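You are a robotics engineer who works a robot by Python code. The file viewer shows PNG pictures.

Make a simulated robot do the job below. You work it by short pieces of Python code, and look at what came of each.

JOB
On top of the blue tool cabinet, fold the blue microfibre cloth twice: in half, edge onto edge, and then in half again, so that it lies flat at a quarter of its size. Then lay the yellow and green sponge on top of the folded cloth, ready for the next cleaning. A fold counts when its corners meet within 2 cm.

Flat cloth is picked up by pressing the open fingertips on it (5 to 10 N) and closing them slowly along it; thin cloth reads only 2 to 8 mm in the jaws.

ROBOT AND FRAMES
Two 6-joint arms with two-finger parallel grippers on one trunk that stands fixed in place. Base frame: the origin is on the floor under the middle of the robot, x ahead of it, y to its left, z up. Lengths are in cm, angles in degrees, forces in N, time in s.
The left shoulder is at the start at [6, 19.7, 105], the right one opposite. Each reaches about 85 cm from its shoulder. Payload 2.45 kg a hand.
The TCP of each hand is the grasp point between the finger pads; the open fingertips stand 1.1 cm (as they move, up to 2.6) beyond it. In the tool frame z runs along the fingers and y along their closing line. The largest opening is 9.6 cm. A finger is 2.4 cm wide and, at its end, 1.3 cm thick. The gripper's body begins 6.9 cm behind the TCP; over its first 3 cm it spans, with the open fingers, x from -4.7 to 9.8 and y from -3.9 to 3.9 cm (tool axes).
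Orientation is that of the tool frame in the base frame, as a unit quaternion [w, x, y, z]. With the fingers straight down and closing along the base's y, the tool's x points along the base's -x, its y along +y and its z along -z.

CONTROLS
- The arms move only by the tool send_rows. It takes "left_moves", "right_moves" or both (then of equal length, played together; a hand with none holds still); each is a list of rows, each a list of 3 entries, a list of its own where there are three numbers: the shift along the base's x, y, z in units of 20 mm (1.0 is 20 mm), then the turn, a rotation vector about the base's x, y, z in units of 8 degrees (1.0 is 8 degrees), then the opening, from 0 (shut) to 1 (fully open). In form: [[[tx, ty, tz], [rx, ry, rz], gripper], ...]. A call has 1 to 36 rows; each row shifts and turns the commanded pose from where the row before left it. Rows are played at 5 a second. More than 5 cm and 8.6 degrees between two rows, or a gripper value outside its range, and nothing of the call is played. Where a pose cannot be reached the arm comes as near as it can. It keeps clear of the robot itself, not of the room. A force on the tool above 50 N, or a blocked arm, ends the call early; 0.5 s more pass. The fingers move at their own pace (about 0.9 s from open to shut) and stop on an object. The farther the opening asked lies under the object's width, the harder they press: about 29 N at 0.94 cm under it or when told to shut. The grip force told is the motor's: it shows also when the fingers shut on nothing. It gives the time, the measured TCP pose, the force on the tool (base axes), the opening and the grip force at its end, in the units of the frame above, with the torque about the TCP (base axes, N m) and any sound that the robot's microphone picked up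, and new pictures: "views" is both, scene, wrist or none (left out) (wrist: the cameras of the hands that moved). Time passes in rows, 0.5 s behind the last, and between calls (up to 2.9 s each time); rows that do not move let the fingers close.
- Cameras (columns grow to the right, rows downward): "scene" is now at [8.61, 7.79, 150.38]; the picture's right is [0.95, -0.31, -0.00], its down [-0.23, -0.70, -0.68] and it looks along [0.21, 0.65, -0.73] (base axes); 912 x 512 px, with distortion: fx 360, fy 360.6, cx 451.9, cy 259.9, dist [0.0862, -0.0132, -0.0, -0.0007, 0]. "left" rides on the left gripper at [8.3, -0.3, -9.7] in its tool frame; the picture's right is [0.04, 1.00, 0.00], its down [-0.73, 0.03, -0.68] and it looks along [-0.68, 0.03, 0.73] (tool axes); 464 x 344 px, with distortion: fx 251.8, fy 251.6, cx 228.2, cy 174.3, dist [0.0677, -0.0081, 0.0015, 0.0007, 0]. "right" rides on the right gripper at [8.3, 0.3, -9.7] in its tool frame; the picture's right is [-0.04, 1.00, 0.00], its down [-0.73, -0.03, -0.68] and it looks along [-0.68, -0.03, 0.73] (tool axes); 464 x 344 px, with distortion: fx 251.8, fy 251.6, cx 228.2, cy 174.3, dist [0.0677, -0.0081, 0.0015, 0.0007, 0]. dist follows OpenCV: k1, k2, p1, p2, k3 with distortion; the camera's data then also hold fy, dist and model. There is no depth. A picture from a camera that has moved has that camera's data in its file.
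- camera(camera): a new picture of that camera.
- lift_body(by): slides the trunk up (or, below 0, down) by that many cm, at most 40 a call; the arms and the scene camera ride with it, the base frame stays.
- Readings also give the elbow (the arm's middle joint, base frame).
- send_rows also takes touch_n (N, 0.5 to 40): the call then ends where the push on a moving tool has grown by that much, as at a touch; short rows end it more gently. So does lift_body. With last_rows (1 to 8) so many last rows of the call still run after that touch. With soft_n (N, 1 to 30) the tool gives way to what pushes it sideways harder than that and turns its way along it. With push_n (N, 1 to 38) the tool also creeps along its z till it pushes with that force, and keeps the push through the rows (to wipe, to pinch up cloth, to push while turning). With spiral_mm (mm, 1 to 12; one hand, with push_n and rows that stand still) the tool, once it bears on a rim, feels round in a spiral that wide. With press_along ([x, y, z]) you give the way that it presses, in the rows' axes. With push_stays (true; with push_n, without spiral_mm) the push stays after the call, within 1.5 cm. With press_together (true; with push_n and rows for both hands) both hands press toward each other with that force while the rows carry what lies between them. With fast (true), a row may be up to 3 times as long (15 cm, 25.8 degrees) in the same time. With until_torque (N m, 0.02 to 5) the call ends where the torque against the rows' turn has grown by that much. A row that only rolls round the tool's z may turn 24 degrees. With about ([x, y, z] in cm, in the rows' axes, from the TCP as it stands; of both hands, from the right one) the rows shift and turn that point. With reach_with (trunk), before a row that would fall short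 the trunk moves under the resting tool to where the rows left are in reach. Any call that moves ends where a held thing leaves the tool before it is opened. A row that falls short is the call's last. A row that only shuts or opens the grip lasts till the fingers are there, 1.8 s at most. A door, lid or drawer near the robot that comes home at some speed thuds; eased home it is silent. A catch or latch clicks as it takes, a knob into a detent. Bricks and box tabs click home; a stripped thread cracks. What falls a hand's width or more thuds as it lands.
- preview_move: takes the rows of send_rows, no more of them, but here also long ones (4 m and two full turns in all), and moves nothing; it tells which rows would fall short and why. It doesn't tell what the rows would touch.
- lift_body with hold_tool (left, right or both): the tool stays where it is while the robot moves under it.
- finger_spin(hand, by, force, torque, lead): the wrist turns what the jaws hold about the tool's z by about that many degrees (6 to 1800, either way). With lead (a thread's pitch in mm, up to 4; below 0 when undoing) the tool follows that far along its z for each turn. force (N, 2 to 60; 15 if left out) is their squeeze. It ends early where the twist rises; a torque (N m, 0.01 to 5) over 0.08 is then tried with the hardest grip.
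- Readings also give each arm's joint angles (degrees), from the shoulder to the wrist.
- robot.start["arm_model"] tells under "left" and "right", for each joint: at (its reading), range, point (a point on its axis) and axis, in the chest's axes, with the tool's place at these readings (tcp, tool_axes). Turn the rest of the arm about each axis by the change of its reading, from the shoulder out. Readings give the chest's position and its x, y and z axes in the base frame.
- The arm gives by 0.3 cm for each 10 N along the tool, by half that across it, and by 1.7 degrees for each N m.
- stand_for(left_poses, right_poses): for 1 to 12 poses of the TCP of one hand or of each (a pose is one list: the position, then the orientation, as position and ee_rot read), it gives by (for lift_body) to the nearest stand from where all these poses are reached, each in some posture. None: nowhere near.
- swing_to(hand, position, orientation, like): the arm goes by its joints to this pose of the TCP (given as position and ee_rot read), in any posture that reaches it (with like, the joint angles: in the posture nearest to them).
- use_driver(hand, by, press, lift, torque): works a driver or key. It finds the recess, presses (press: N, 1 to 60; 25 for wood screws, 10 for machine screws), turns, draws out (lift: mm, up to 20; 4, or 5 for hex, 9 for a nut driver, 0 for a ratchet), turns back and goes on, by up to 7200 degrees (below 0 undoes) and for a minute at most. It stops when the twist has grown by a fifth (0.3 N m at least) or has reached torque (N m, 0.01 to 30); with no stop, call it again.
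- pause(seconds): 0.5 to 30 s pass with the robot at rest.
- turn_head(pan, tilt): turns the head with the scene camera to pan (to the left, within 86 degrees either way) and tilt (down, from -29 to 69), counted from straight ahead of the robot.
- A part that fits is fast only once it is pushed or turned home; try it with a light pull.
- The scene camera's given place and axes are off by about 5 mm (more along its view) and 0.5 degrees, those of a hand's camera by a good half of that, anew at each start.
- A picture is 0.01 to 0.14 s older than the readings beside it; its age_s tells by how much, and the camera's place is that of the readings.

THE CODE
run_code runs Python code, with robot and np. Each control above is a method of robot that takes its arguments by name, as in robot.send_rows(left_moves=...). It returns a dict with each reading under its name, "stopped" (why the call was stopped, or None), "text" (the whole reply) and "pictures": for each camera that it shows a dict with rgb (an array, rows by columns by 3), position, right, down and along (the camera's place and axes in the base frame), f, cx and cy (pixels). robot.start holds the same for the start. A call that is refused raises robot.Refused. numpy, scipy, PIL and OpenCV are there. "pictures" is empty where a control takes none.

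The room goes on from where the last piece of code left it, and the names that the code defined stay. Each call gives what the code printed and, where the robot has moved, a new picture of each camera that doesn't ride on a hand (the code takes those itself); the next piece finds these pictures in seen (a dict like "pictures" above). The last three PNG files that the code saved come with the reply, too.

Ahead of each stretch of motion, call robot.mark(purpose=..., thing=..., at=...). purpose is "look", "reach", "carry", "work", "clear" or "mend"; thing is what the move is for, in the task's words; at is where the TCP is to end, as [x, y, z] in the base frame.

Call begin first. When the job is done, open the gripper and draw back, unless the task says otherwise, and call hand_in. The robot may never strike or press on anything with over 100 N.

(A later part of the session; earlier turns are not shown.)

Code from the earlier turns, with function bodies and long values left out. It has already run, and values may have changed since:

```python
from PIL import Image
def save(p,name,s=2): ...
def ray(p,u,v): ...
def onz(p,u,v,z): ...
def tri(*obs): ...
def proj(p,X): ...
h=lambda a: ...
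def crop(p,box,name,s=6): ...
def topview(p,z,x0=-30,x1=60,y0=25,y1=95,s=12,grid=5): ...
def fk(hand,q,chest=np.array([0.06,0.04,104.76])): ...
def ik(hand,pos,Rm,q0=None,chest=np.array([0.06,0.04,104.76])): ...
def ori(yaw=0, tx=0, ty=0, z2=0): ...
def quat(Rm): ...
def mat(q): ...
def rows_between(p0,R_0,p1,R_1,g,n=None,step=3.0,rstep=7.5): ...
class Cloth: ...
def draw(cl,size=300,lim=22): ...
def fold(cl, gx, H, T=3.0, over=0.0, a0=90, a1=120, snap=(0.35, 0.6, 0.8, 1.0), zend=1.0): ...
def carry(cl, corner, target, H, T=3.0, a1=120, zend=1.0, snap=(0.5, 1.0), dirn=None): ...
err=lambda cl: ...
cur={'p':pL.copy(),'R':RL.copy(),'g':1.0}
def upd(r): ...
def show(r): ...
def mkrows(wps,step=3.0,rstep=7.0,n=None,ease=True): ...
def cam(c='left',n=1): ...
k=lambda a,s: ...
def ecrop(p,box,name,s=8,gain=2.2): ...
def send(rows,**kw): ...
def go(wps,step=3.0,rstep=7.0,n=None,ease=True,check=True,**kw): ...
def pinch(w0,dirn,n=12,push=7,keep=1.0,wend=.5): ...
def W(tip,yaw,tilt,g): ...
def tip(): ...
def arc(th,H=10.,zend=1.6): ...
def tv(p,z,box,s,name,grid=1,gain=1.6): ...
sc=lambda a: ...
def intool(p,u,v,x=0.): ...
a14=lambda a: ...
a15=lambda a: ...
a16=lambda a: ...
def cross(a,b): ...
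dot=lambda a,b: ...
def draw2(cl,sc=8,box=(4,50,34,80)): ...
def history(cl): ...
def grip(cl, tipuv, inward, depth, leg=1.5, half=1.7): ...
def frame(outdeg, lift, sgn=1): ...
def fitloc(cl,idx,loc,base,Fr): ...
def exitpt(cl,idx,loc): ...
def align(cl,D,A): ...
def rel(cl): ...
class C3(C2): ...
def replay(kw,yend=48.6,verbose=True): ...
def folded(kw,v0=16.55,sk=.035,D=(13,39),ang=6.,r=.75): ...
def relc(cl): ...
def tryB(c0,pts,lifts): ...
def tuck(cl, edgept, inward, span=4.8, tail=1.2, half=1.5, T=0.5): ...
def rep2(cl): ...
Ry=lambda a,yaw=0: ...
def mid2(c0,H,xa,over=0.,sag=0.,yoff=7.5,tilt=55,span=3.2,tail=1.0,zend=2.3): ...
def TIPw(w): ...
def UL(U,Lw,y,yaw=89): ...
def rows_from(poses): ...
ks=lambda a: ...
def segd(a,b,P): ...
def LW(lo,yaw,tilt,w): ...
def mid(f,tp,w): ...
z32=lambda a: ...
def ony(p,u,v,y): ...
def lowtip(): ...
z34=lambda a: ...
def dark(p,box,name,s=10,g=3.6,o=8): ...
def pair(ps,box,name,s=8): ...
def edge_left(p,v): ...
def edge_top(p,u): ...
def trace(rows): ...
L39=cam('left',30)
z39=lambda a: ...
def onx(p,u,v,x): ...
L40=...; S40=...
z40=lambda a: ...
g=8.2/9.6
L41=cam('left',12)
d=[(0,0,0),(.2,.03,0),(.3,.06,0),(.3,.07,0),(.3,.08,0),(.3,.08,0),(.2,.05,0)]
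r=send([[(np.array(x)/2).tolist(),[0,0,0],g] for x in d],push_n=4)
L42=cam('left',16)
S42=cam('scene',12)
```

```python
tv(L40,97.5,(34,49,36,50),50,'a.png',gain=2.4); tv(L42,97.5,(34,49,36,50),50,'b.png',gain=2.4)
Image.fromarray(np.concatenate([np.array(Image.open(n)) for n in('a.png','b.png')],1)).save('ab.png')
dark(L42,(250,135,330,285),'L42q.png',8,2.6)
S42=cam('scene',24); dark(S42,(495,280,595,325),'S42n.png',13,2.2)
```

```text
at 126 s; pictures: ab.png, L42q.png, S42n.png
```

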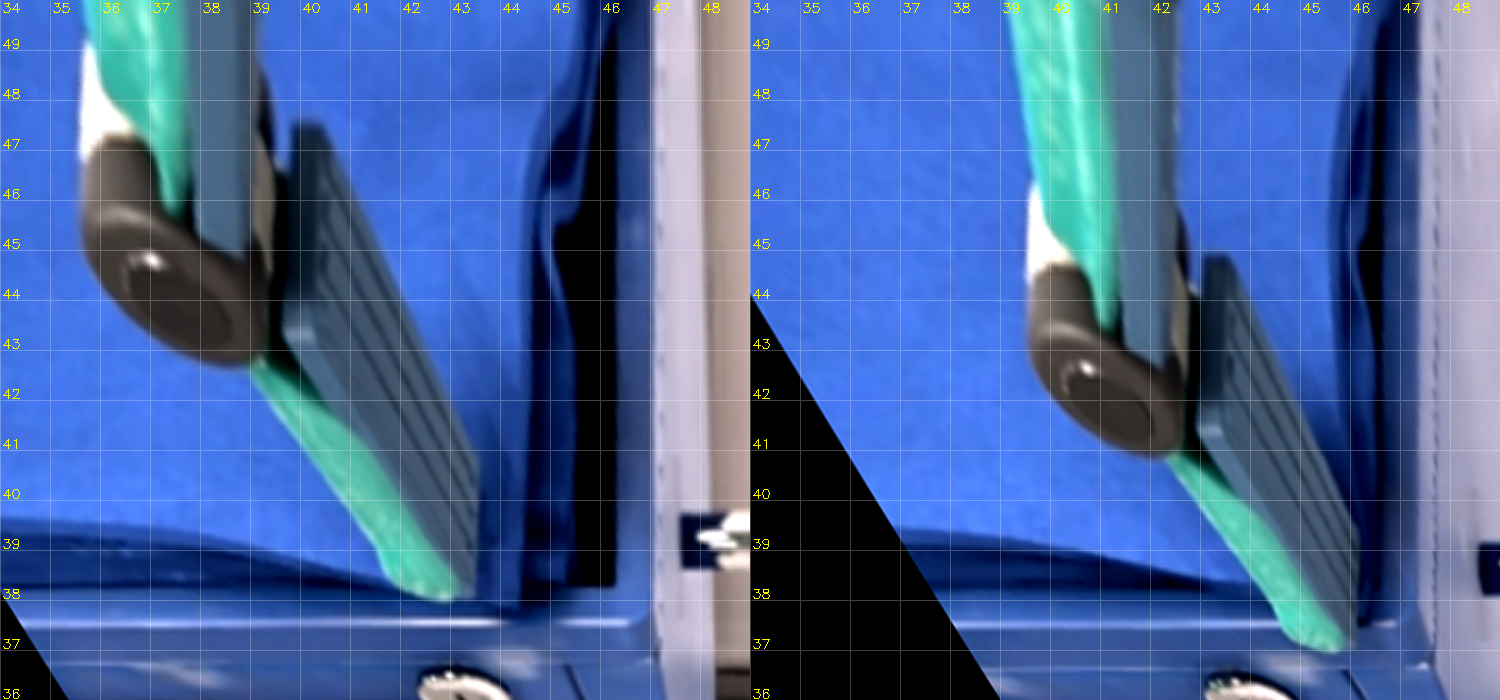

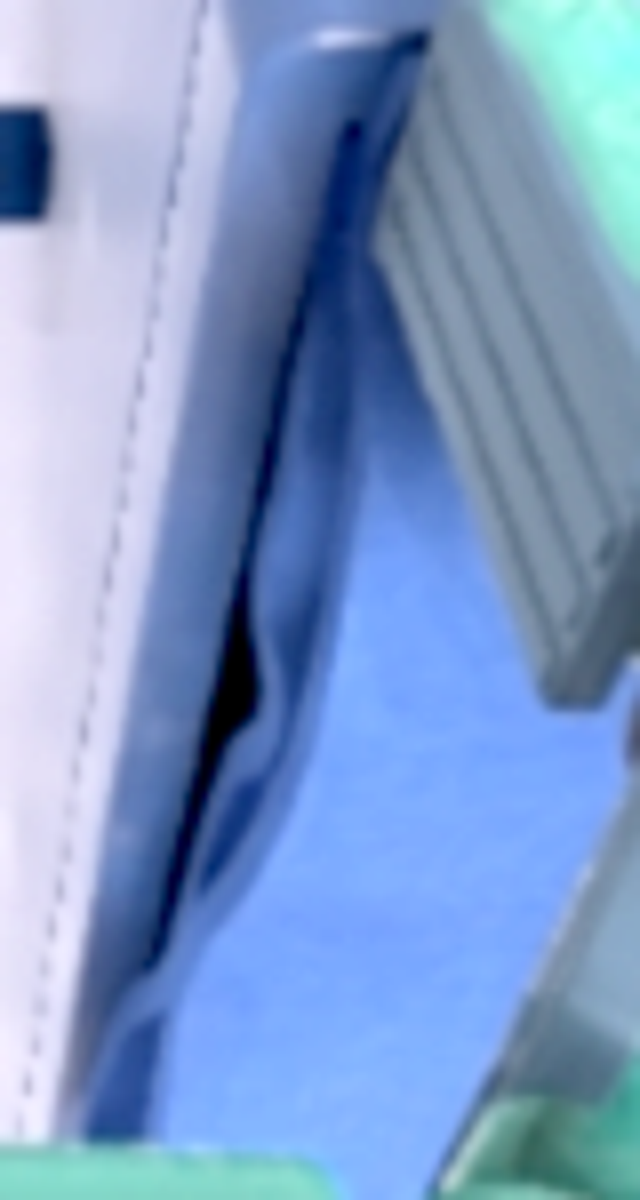

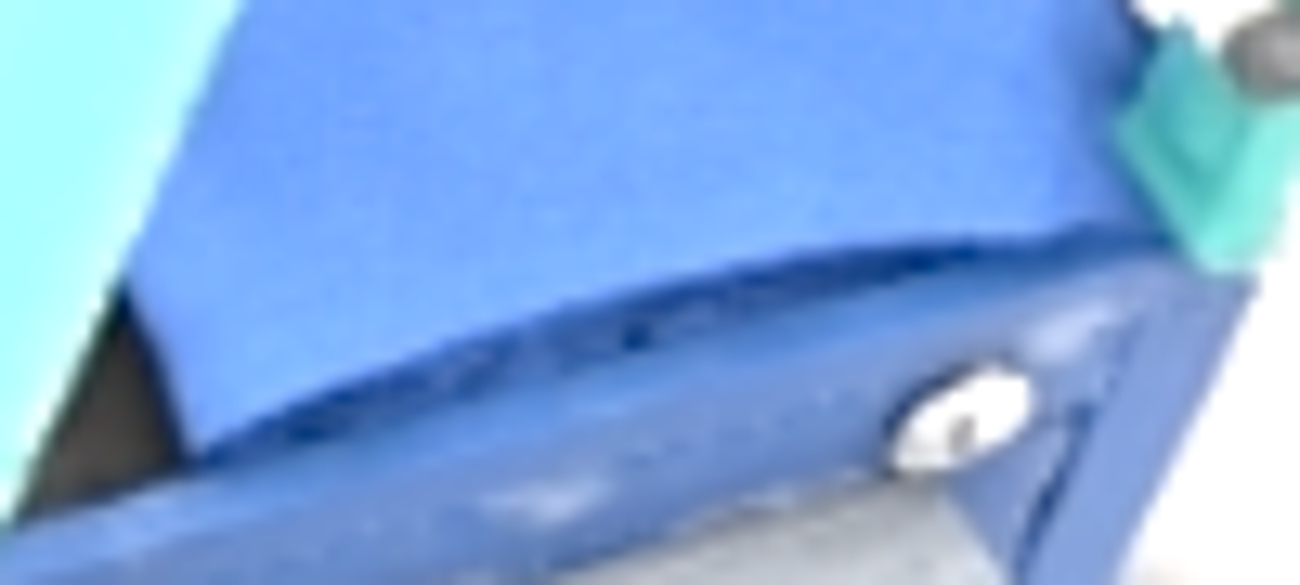

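```python
d=[(.2,.1,0),(.3,.14,0),(.3,.16,0),(.25,.2,0),(.15,.25,0),(.08,.25,0),(.02,.2,0)]
robot.mark(purpose='work',thing='blue microfibre cloth: draw the top corner onto the others',at=(cur['cmd']+np.sum(d,0)).tolist())
r=send([[(np.array(x)/2).tolist(),[0,0,0],g] for x in d],push_n=4)
L43=cam('left',16); S43=cam('scene',20); save(L43,'L43.png',2); dark(L43,(255,110,375,285),'L43q.png',6,2.6)
pair([S42,S43],(490,228,600,325),'S43c.png',6)
```

```text
t 127.8 stopped None pos [51.45, 39.16, 98.97] F [-0.1, -1.5, 4.1] T [-0.03, 0.2, 0.08] w 8.2 gf 1.4 q [15.6, 28.6, 0.0, 80.2, -20.8, 67.5, 80.2] chest [0.13, -0.1, 104.87]
   left joints allow a turn about the tool's z of: [250.0, -90.0]
   cmd [51.43 39.32 98.85] rot err 0.64
at 128 s; pictures: scene, L43.png, L43q.png, S43c.png
```

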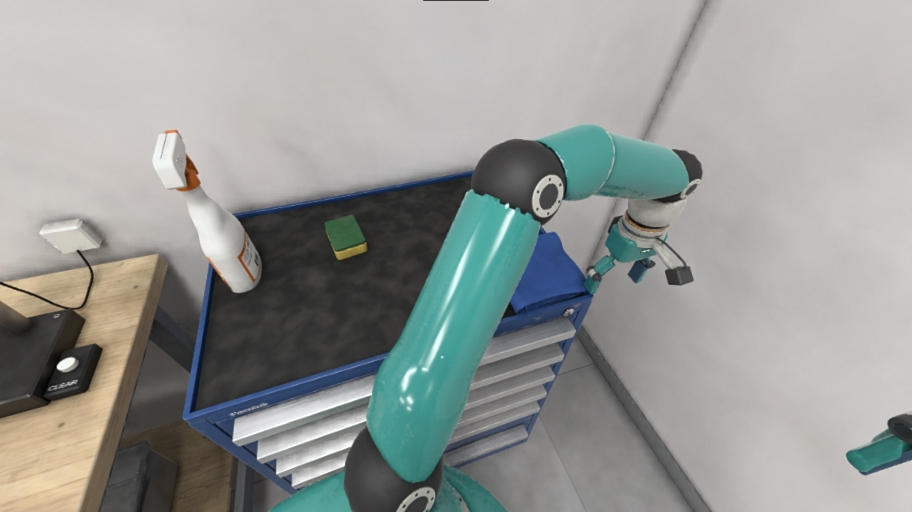

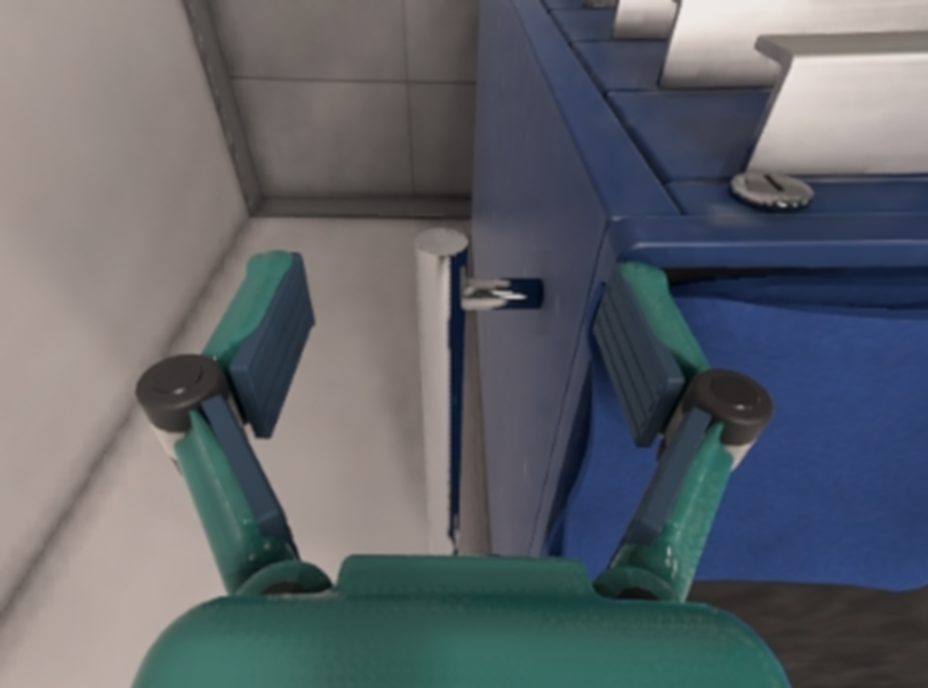

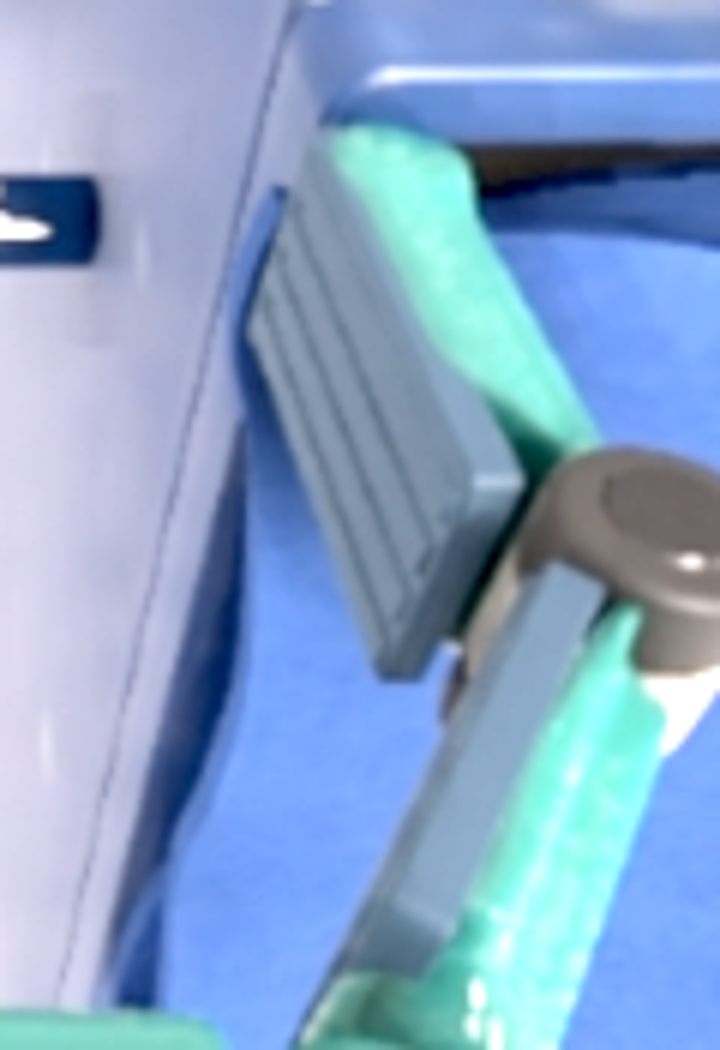

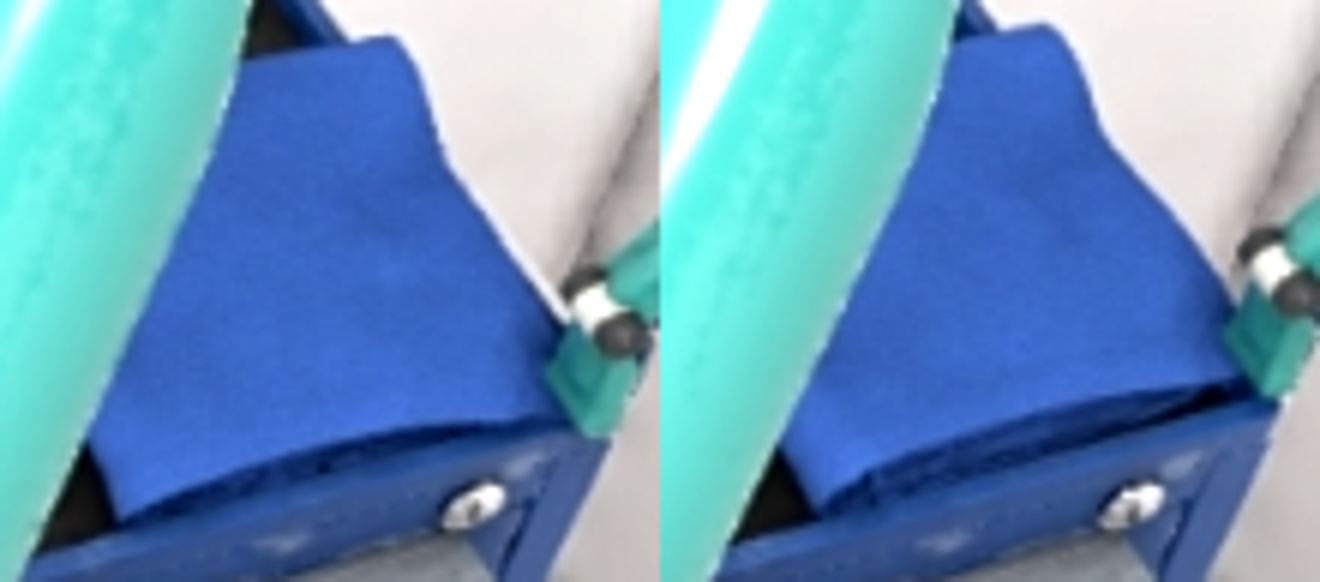

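```python
d=[(0,0,.25),(0,0,.5),(-.1,0,.8),(-.4,-.1,1.0),(-.6,-.1,.9),(-.6,0,.55)]
robot.mark(purpose='clear',thing='blue microfibre cloth',at=(cur['cmd']+np.sum(d,0)).tolist())
r=send([[(np.array(x)/2).tolist(),[0,0,0],g] for x in d])
L44=cam('left',24); S44=cam('scene',20); save(L44,'L44.png',2); dark(L44,(235,85,345,195),'L44c.png',9,2.4)
pair([S43,S44],(490,228,600,325),'S44c.png',6)
```

```text
t 129.6 stopped None pos [49.83, 38.74, 102.57] F [0.1, 0.3, 0.3] T [0.0, -0.02, -0.01] w 8.16 gf 0.2 q [14.3, 23.8, 0.0, 81.0, -20.4, 71.6, 80.0] chest [0.16, -0.07, 104.87]
   left joints allow a turn about the tool's z of: [250.0, -90.0]
   cmd [ 49.73  39.12 102.85] rot err 0.64
at 130 s; pictures: scene, L44.png, L44c.png, S44c.png
```

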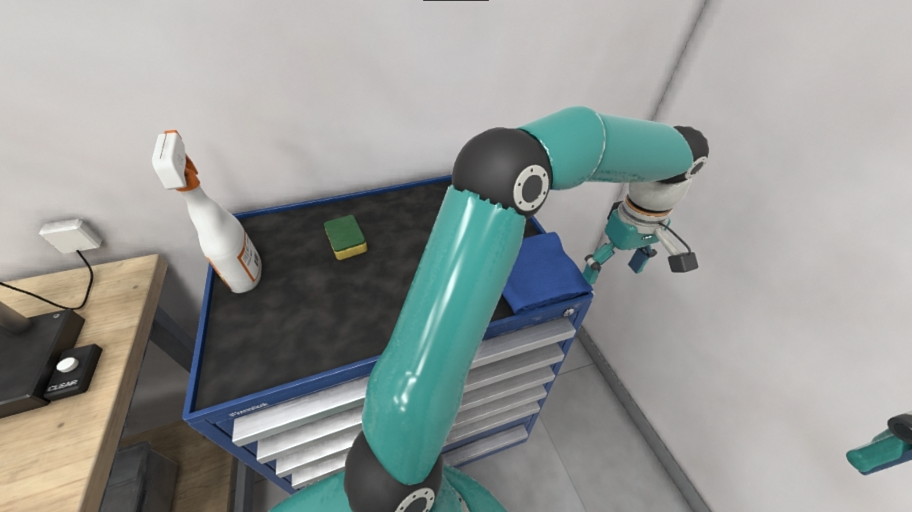

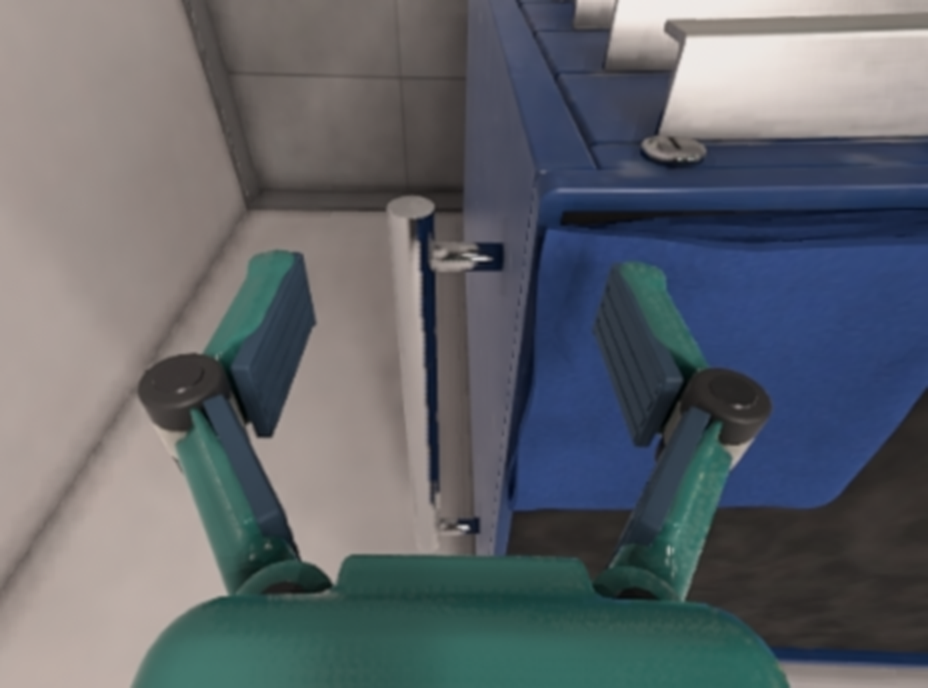

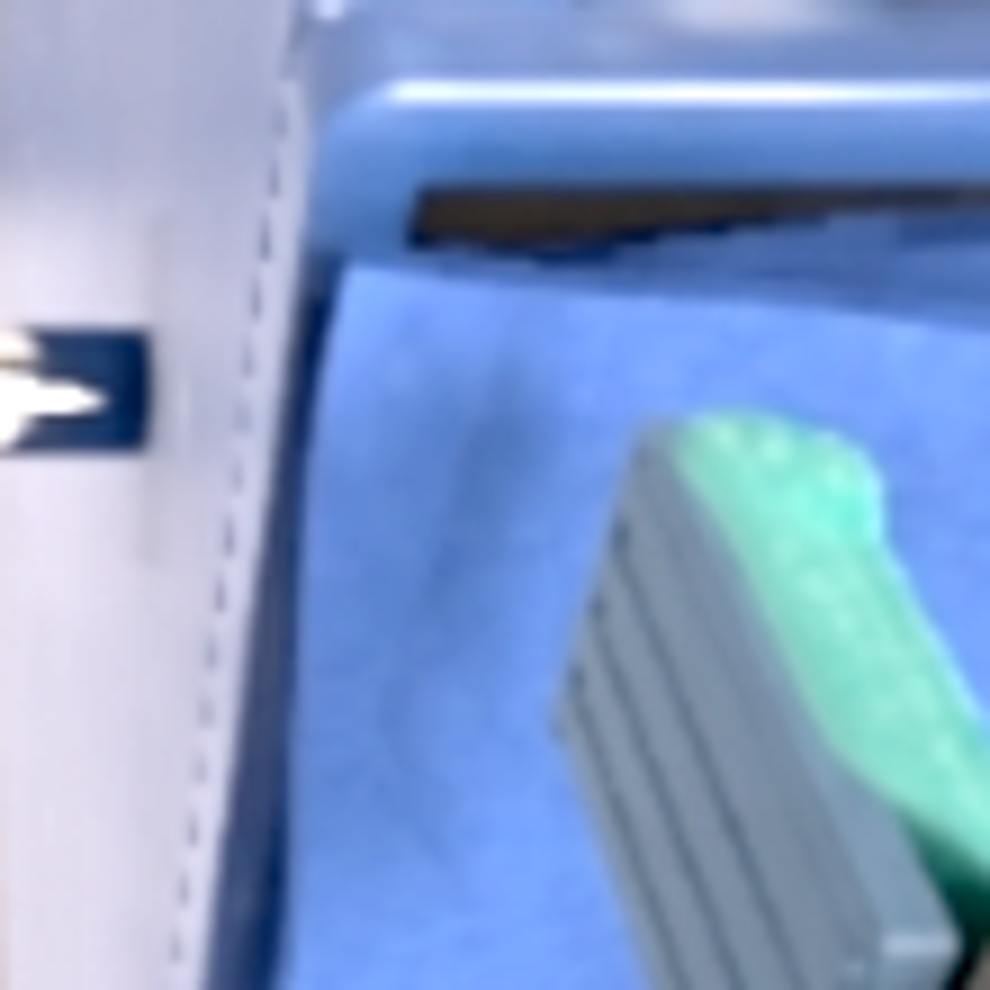

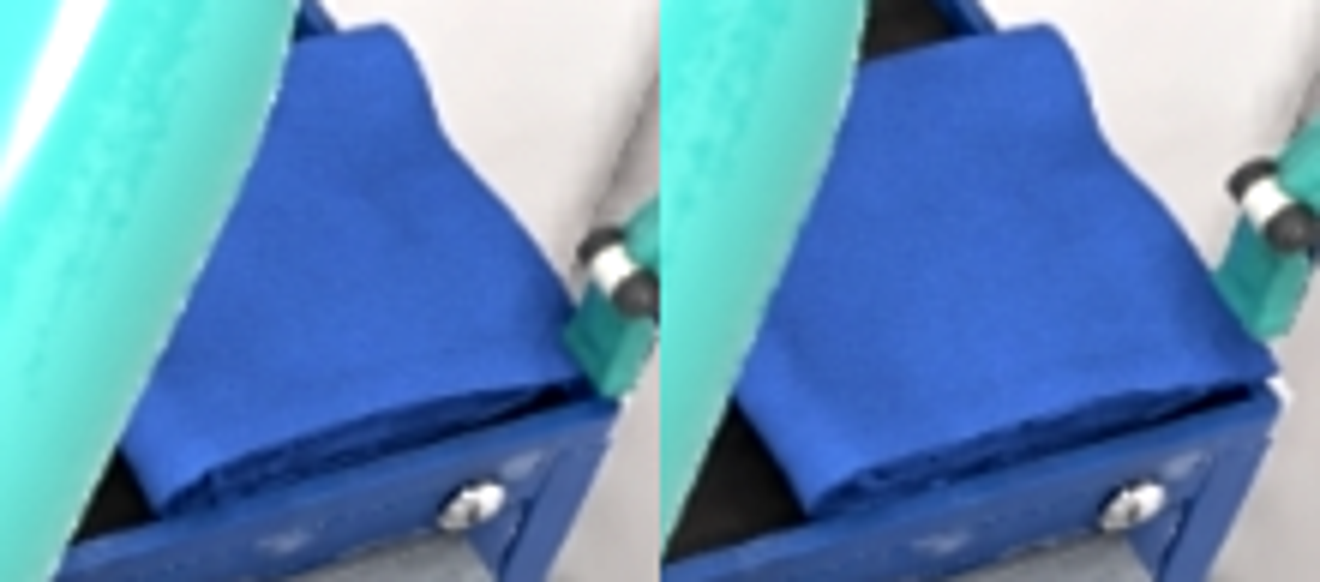

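```python
tv(L44,96.5,(33,49,36,46),70,'a.png',gain=2.6)
print('lip',onz(L44,*z40((418,188)),96.9))
for nm,a,zs in [('D top',(345,268),(97.3,97.6,98)),('A edge',(600,250),(96.0,96.3)),('A edge2',(860,212),(96.0,96.3)),('A?',(520,268),(96.0,96.3))]:
    print(nm,[onz(L44,*z40(a),z) for z in zs])
dark(L44,(265,92,400,132),'L44n.png',10,2.8)
dark(S44,(505,275,600,320),'S44n.png',14,2.2)
```

```text
lip [46.47 38.66 96.9 ]
D top [array([47.  , 39.08, 97.3 ]), array([47.06, 38.92, 97.6 ]), array([47.15, 38.69, 98.  ])]
A edge [array([44.74, 39.65, 96.  ]), array([44.84, 39.48, 96.3 ])]
A edge2 [array([42.8 , 39.33, 96.  ]), array([42.94, 39.17, 96.3 ])]
A? [array([45.34, 39.8 , 96.  ]), array([45.43, 39.64, 96.3 ])]
at 130 s; pictures: a.png, L44n.png, S44n.png
```

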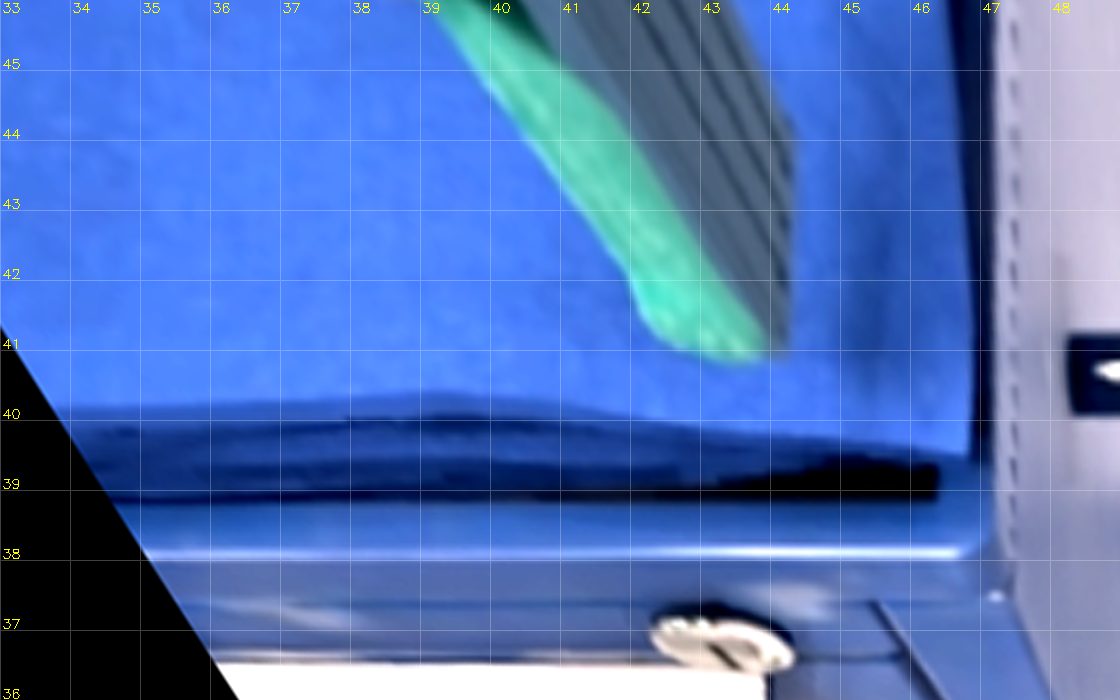

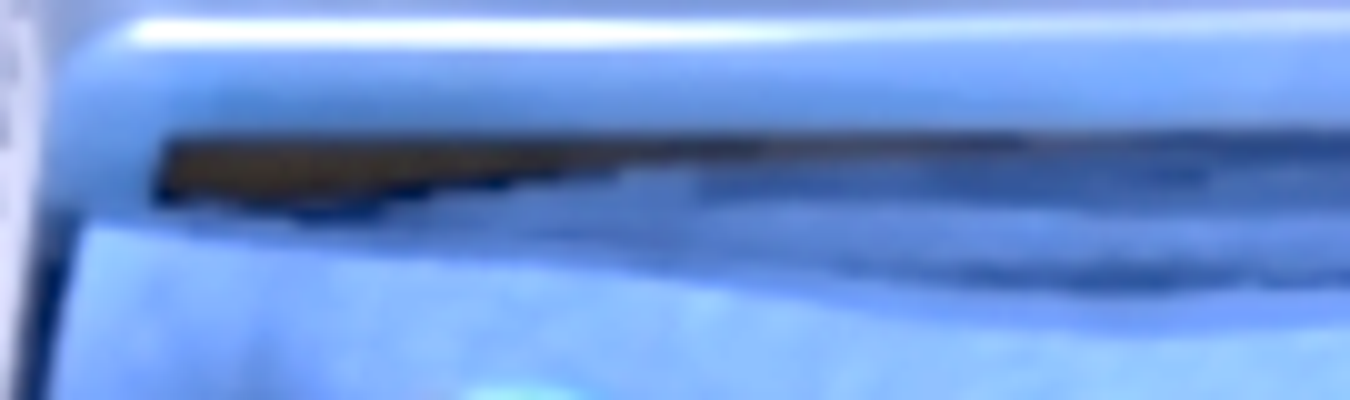

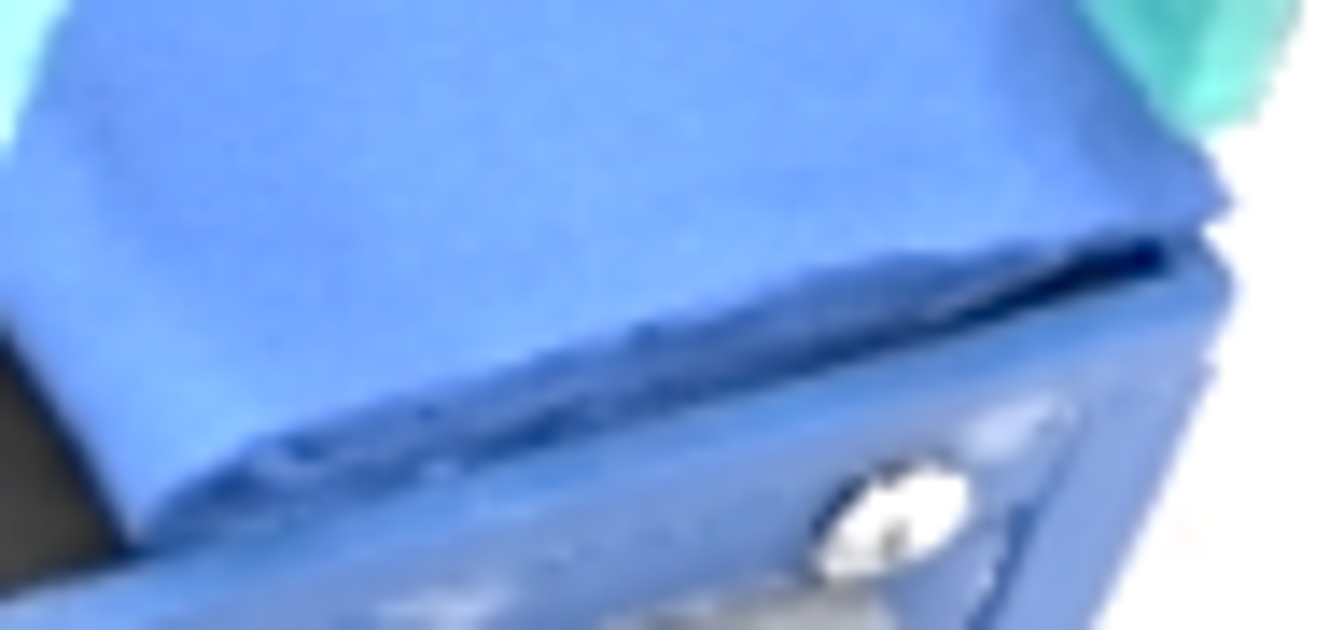

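```python
cur['cmd']=np.array([49.8,38.85,102.65])
Rp=ori(0,0,0,90); w=4.6
wps=[(np.array([46.5,41.0,104.2]),Rp,7.0/9.6),(np.array([41.3,45.2,104.2]),Rp,5.0/9.6),(np.array([39.0,46.6,102.0]),Rp,w/9.6)]
cur['p']=cur['cmd'].copy(); cur['R']=cur['Rc']
rows=mkrows(wps,2.2,6); trace(rows)
t=robot.preview_move(left_moves=rows)['text']; print(t)
robot.mark(purpose='reach',thing='folded blue microfibre cloth',at=[39.0,46.6,99.7])
r=send(rows)
L45=cam('left',12); S45=cam('scene',20); save(L45,'L45.png',2); ecrop(S45,(470,215,610,330),'S45z.png',8)
```

```text
[ 48.9  39.4 103.2] 7.9 low [ 52.9  40.5 101.5] 0.5
[ 47.8  40.1 103.9] 7.5 low [ 51.6  41.2 102. ] 0.6
[ 46.5  41.  104.2] 7.0 low [ 50.   42.2 102.2] 0.8
[ 45.   42.2 104.2] 6.4 low [ 48.2  43.4 102.1] 0.0
[ 43.3  43.6 104.2] 5.8 low [ 46.2  44.8 102. ] 0.0
[ 41.8  44.8 104.2] 5.2 low [ 44.4  46.  101.9] 0.0
[ 40.6  45.6 104. ] 4.9 low [ 43.1  46.8 101.6] 0.0
[ 39.7  46.2 103. ] 4.7 low [ 42.1  47.4 100.6] 0.0
[ 39.   46.6 102. ] 4.6 low [41.3 47.8 99.6] 0.0
every row is in reach
t 132.0 stopped None pos [38.78, 46.91, 102.02] F [0.2, 0.5, 0.2] T [-0.02, -0.02, 0.0] w 4.56 gf 0.0 q [30.0, 10.4, 0.0, 96.2, -18.9, 64.6, 67.1] chest [0.14, -0.07, 104.87]
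   left joints allow a turn about the tool's z of: [240.0, -100.0]
   cmd [ 39.   46.6 102. ] rot err 0.57
at 132 s; pictures: scene, L45.png, S45z.png
```

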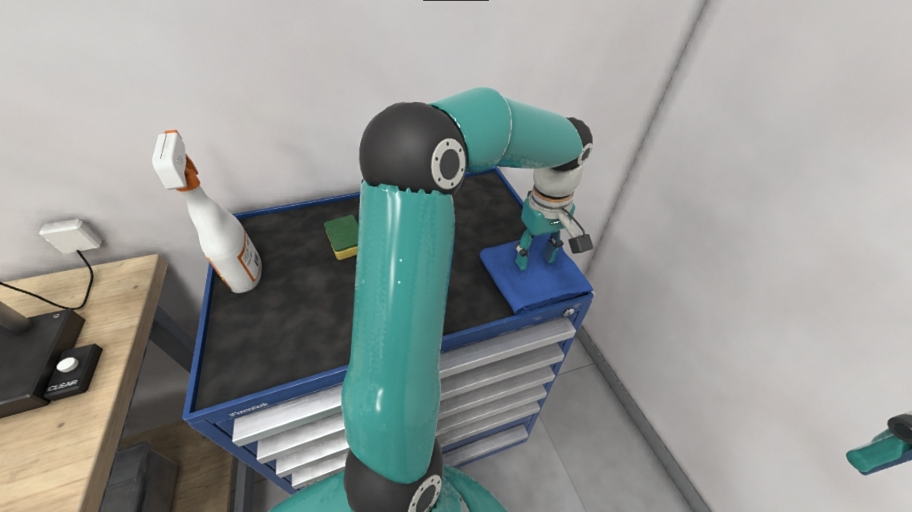

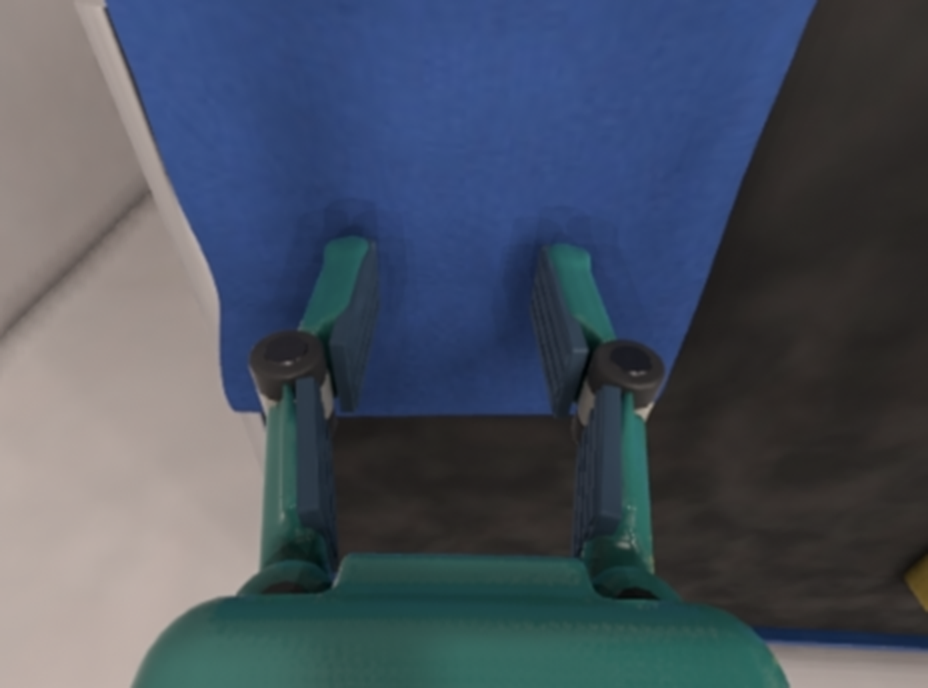

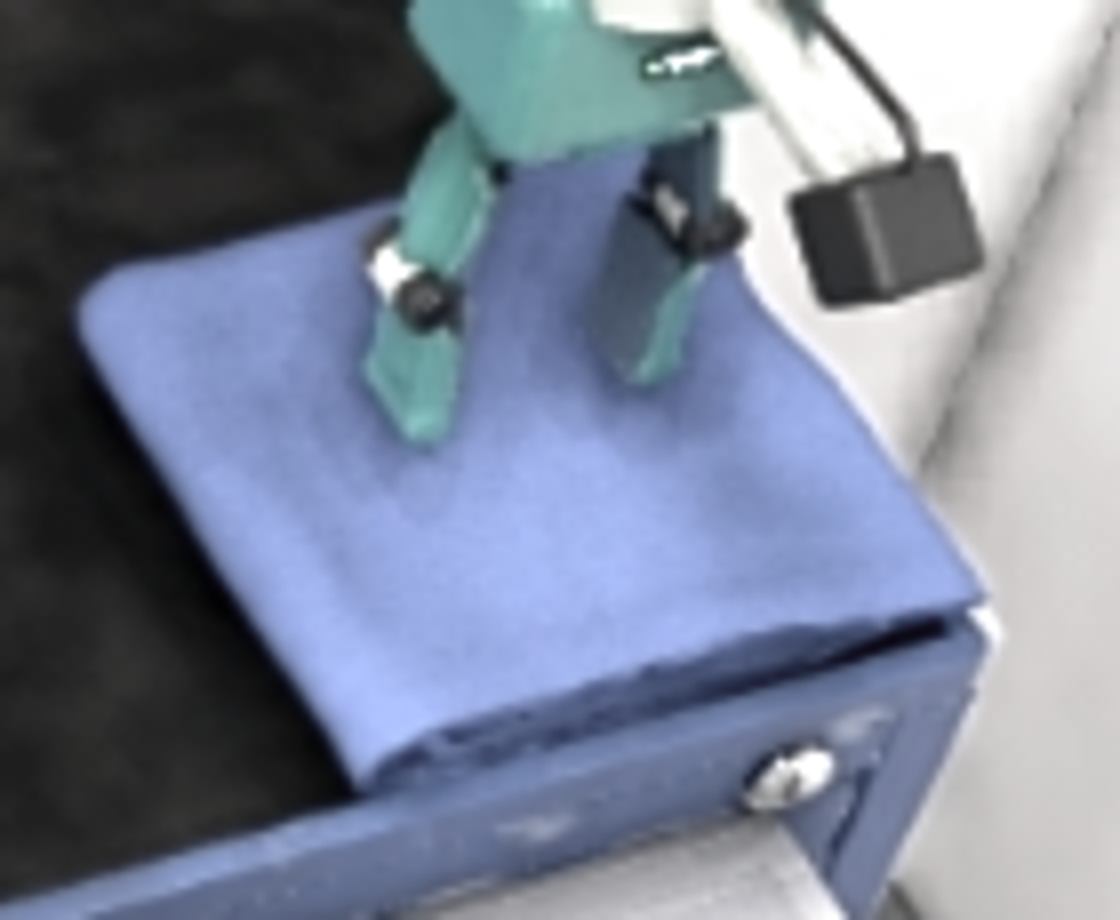

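```python
g=4.6/9.6
d=[(0,0,-.6),(0,0,-.6),(0,0,-.4),(0,0,-.3),(0,0,-.25),(0,0,-.2),(0,0,-.2),(0,0,-.2),(0,0,-.2)]
r=send([[(np.array(x)/2).tolist(),[0,0,0],g] for x in d],touch_n=3)
zn=r['left_position'][2]-TIPw(4.6); print('nose z',zn)
L46=cam('left',6); S46=cam('scene',12)
if r['stopped']:
    u=np.array([.06,.1,.13,.14,.14,.14,.13,.1,.06]); D=np.array([-2.6,2.0,0])
    robot.mark(purpose='work',thing='folded blue microfibre cloth: slide it off the lip to lie flat',at=(cur['cmd']+D).tolist())
    r=send([[(D*x/2).tolist(),[0,0,0],g] for x in u],push_n=4)
L47=cam('left',12); S47=cam('scene',20); save(L47,'L47.png',2); pair([S46,S47],(465,225,605,325),'S47c.png',5)
```

```text
t 134.0 stopped stopped in row 7 (left hand): the force on the tool changed by as much as was asked; the commanded pose now lies on the row's line, as far along as the tool got pos [38.88, 46.86, 100.02] F [-0.7, -0.1, 1.3] T [-0.02, -0.02, -0.03] w 4.56 gf 0.1 q [30.9, 11.8, 0.0, 98.2, -19.4, 61.1, 67.5] chest [0.12, -0.09, 104.87]
   left joints allow a turn about the tool's z of: [240.0, -100.0]
   stopped in row 7 (left hand): the force on the tool changed by as much as was asked; the commanded pose now lies on the row's line, as far along as the tool got
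   cmd [ 39.    46.6  100.02] rot err 0.57
nose z 97.6168758133785
t 136.1 stopped None pos [36.37, 48.76, 99.82] F [1.2, -0.7, 3.7] T [-0.02, -0.04, 0.02] w 4.61 gf 0.0 q [35.4, 9.7, 0.0, 99.9, -18.4, 60.0, 62.7] chest [0.13, -0.1, 104.87]
   left joints allow a turn about the tool's z of: [230.0, -110.0]
   cmd [36.4  48.6  99.71] rot err 0.53
at 136 s; pictures: scene, L47.png, S47c.png
```

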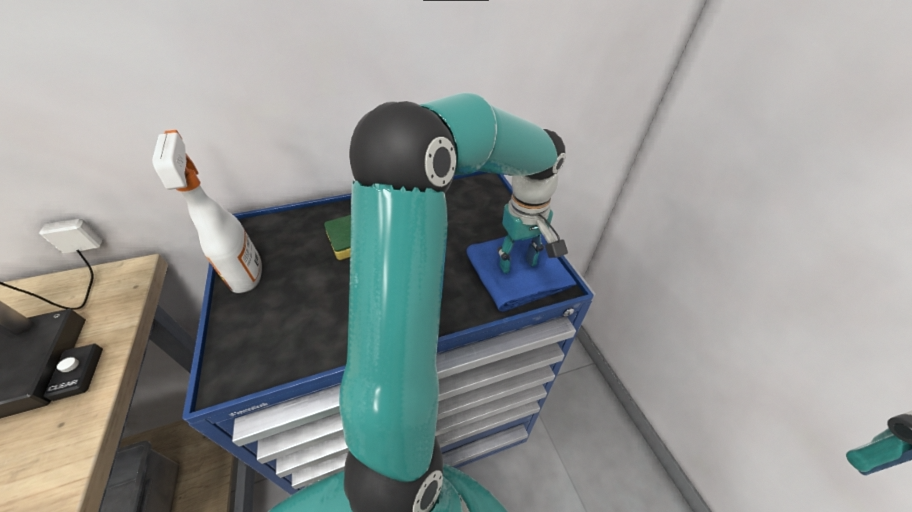

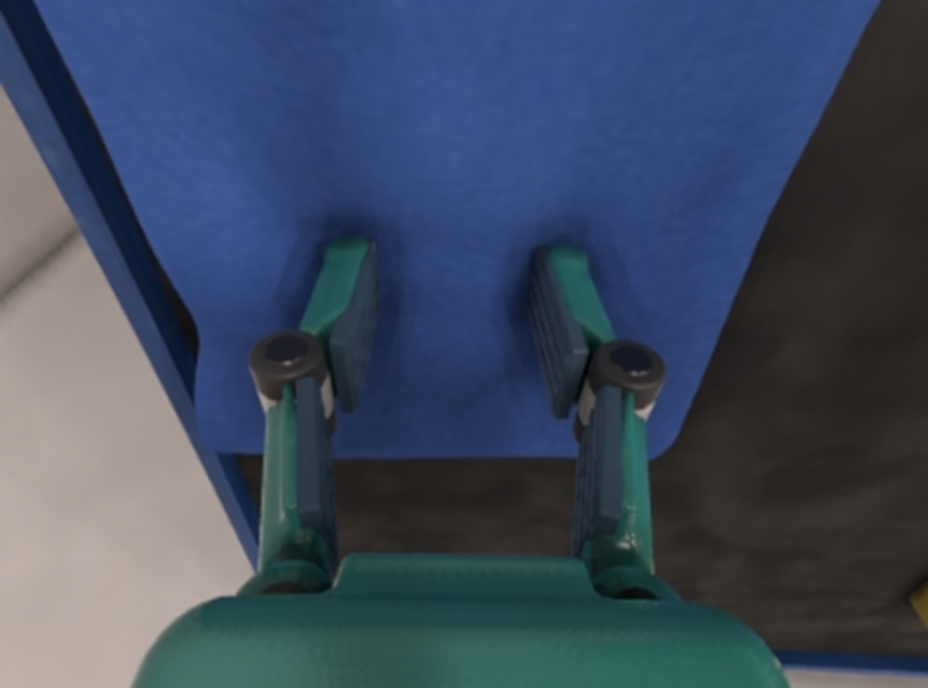

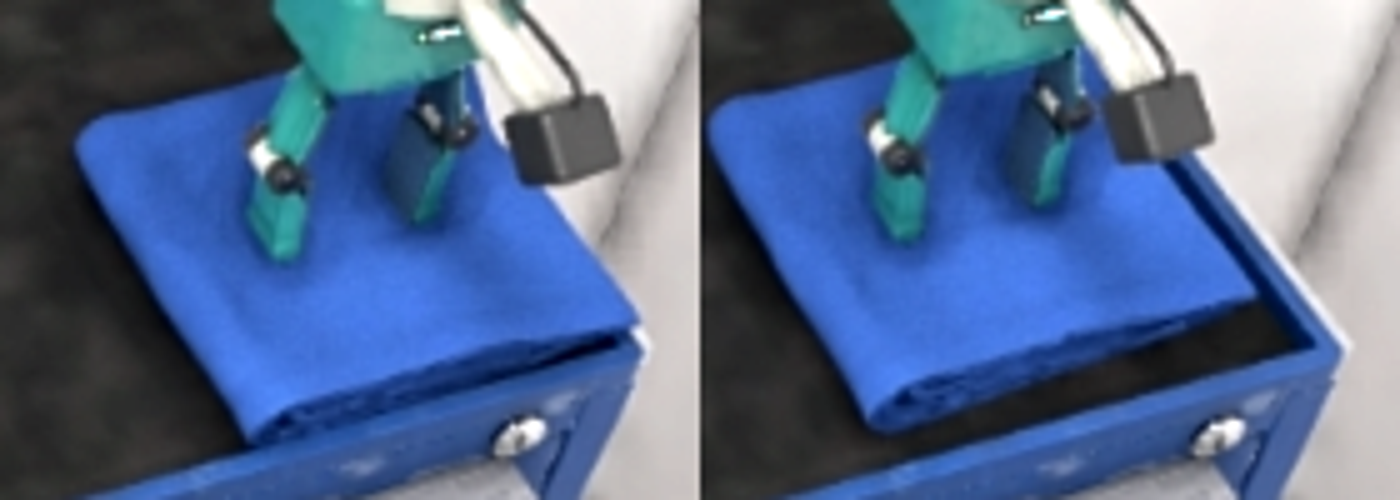

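```python
Rl=ori(0,28,0,92); 
wps=[(np.array([36.4,48.6,101.6]),cur['Rc'],4.6/9.6),(np.array([38.2,47.0,104.0]),ori(0,5,0,90),5.8/9.6),(np.array([44.0,41.8,104.0]),ori(0,19,0,91),8.0/9.6),(np.array([48.0,38.6,101.8]),Rl,8.8/9.6)]
cur['p']=cur['cmd'].copy(); cur['R']=cur['Rc']
rows=mkrows(wps,2.0,6); trace(rows)
t=robot.preview_move(left_moves=rows)['text']; print(t)
if 'every row is in reach' in t:
    robot.mark(purpose='look',thing='corners of the folded blue microfibre cloth',at=wps[-1][0].tolist())
    r=send(rows)
    L48=cam('left',30); S48=cam('scene',10); save(L48,'L48.png',2); dark(L48,(190,100,300,240),'L48c.png',8,2.4)
```

```text
[ 36.4  48.6 100.8] 4.6 low [38.7 49.8 98.4] 0.0
[ 36.4  48.6 101.8] 4.7 low [38.7 49.8 99.4] 0.4
[ 36.9  48.1 103. ] 5.1 low [ 39.4  49.3 100.6] 1.9
[ 38.   47.2 103.9] 5.7 low [ 40.6  48.4 101.5] 2.2
[ 39.   46.2 104. ] 6.2 low [ 41.8  47.4 101.5] 2.9
[ 40.4  45.  104. ] 6.7 low [ 43.3  46.2 101.4] 3.3
[ 41.8  43.7 104. ] 7.2 low [ 46.2  45.  101.3] 3.4
[ 43.2  42.4 104. ] 7.7 low [ 47.7  43.7 101.1] 3.3
[ 44.5  41.4 104. ] 8.1 low [ 49.   42.7 100.8] 2.9
[ 45.6  40.5 103.6] 8.3 low [ 50.1  41.8 100.3] 2.4
[ 46.5  39.8 103. ] 8.5 low [51.  41.1 99.6] 2.1
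[ 47.3  39.2 102.4] 8.7 low [51.8 40.5 98.8] 1.8
[ 48.   38.6 101.8] 8.8 low [52.5 40.  98.1] 1.7
every row is in reach
t 139.6 stopped None pos [47.81, 39.01, 101.88] F [-0.5, 0.8, 0.0] T [0.02, 0.0, 0.01] w 8.76 gf 0.0 q [13.9, 42.4, 0.0, 54.9, -23.8, 106.7, 81.5] chest [0.16, -0.08, 104.87]
   left joints allow a turn about the tool's z of: [250.0, -90.0]
   cmd [ 48.   38.6 101.8] rot err 0.65
at 140 s; pictures: scene, L48.png, L48c.png
```

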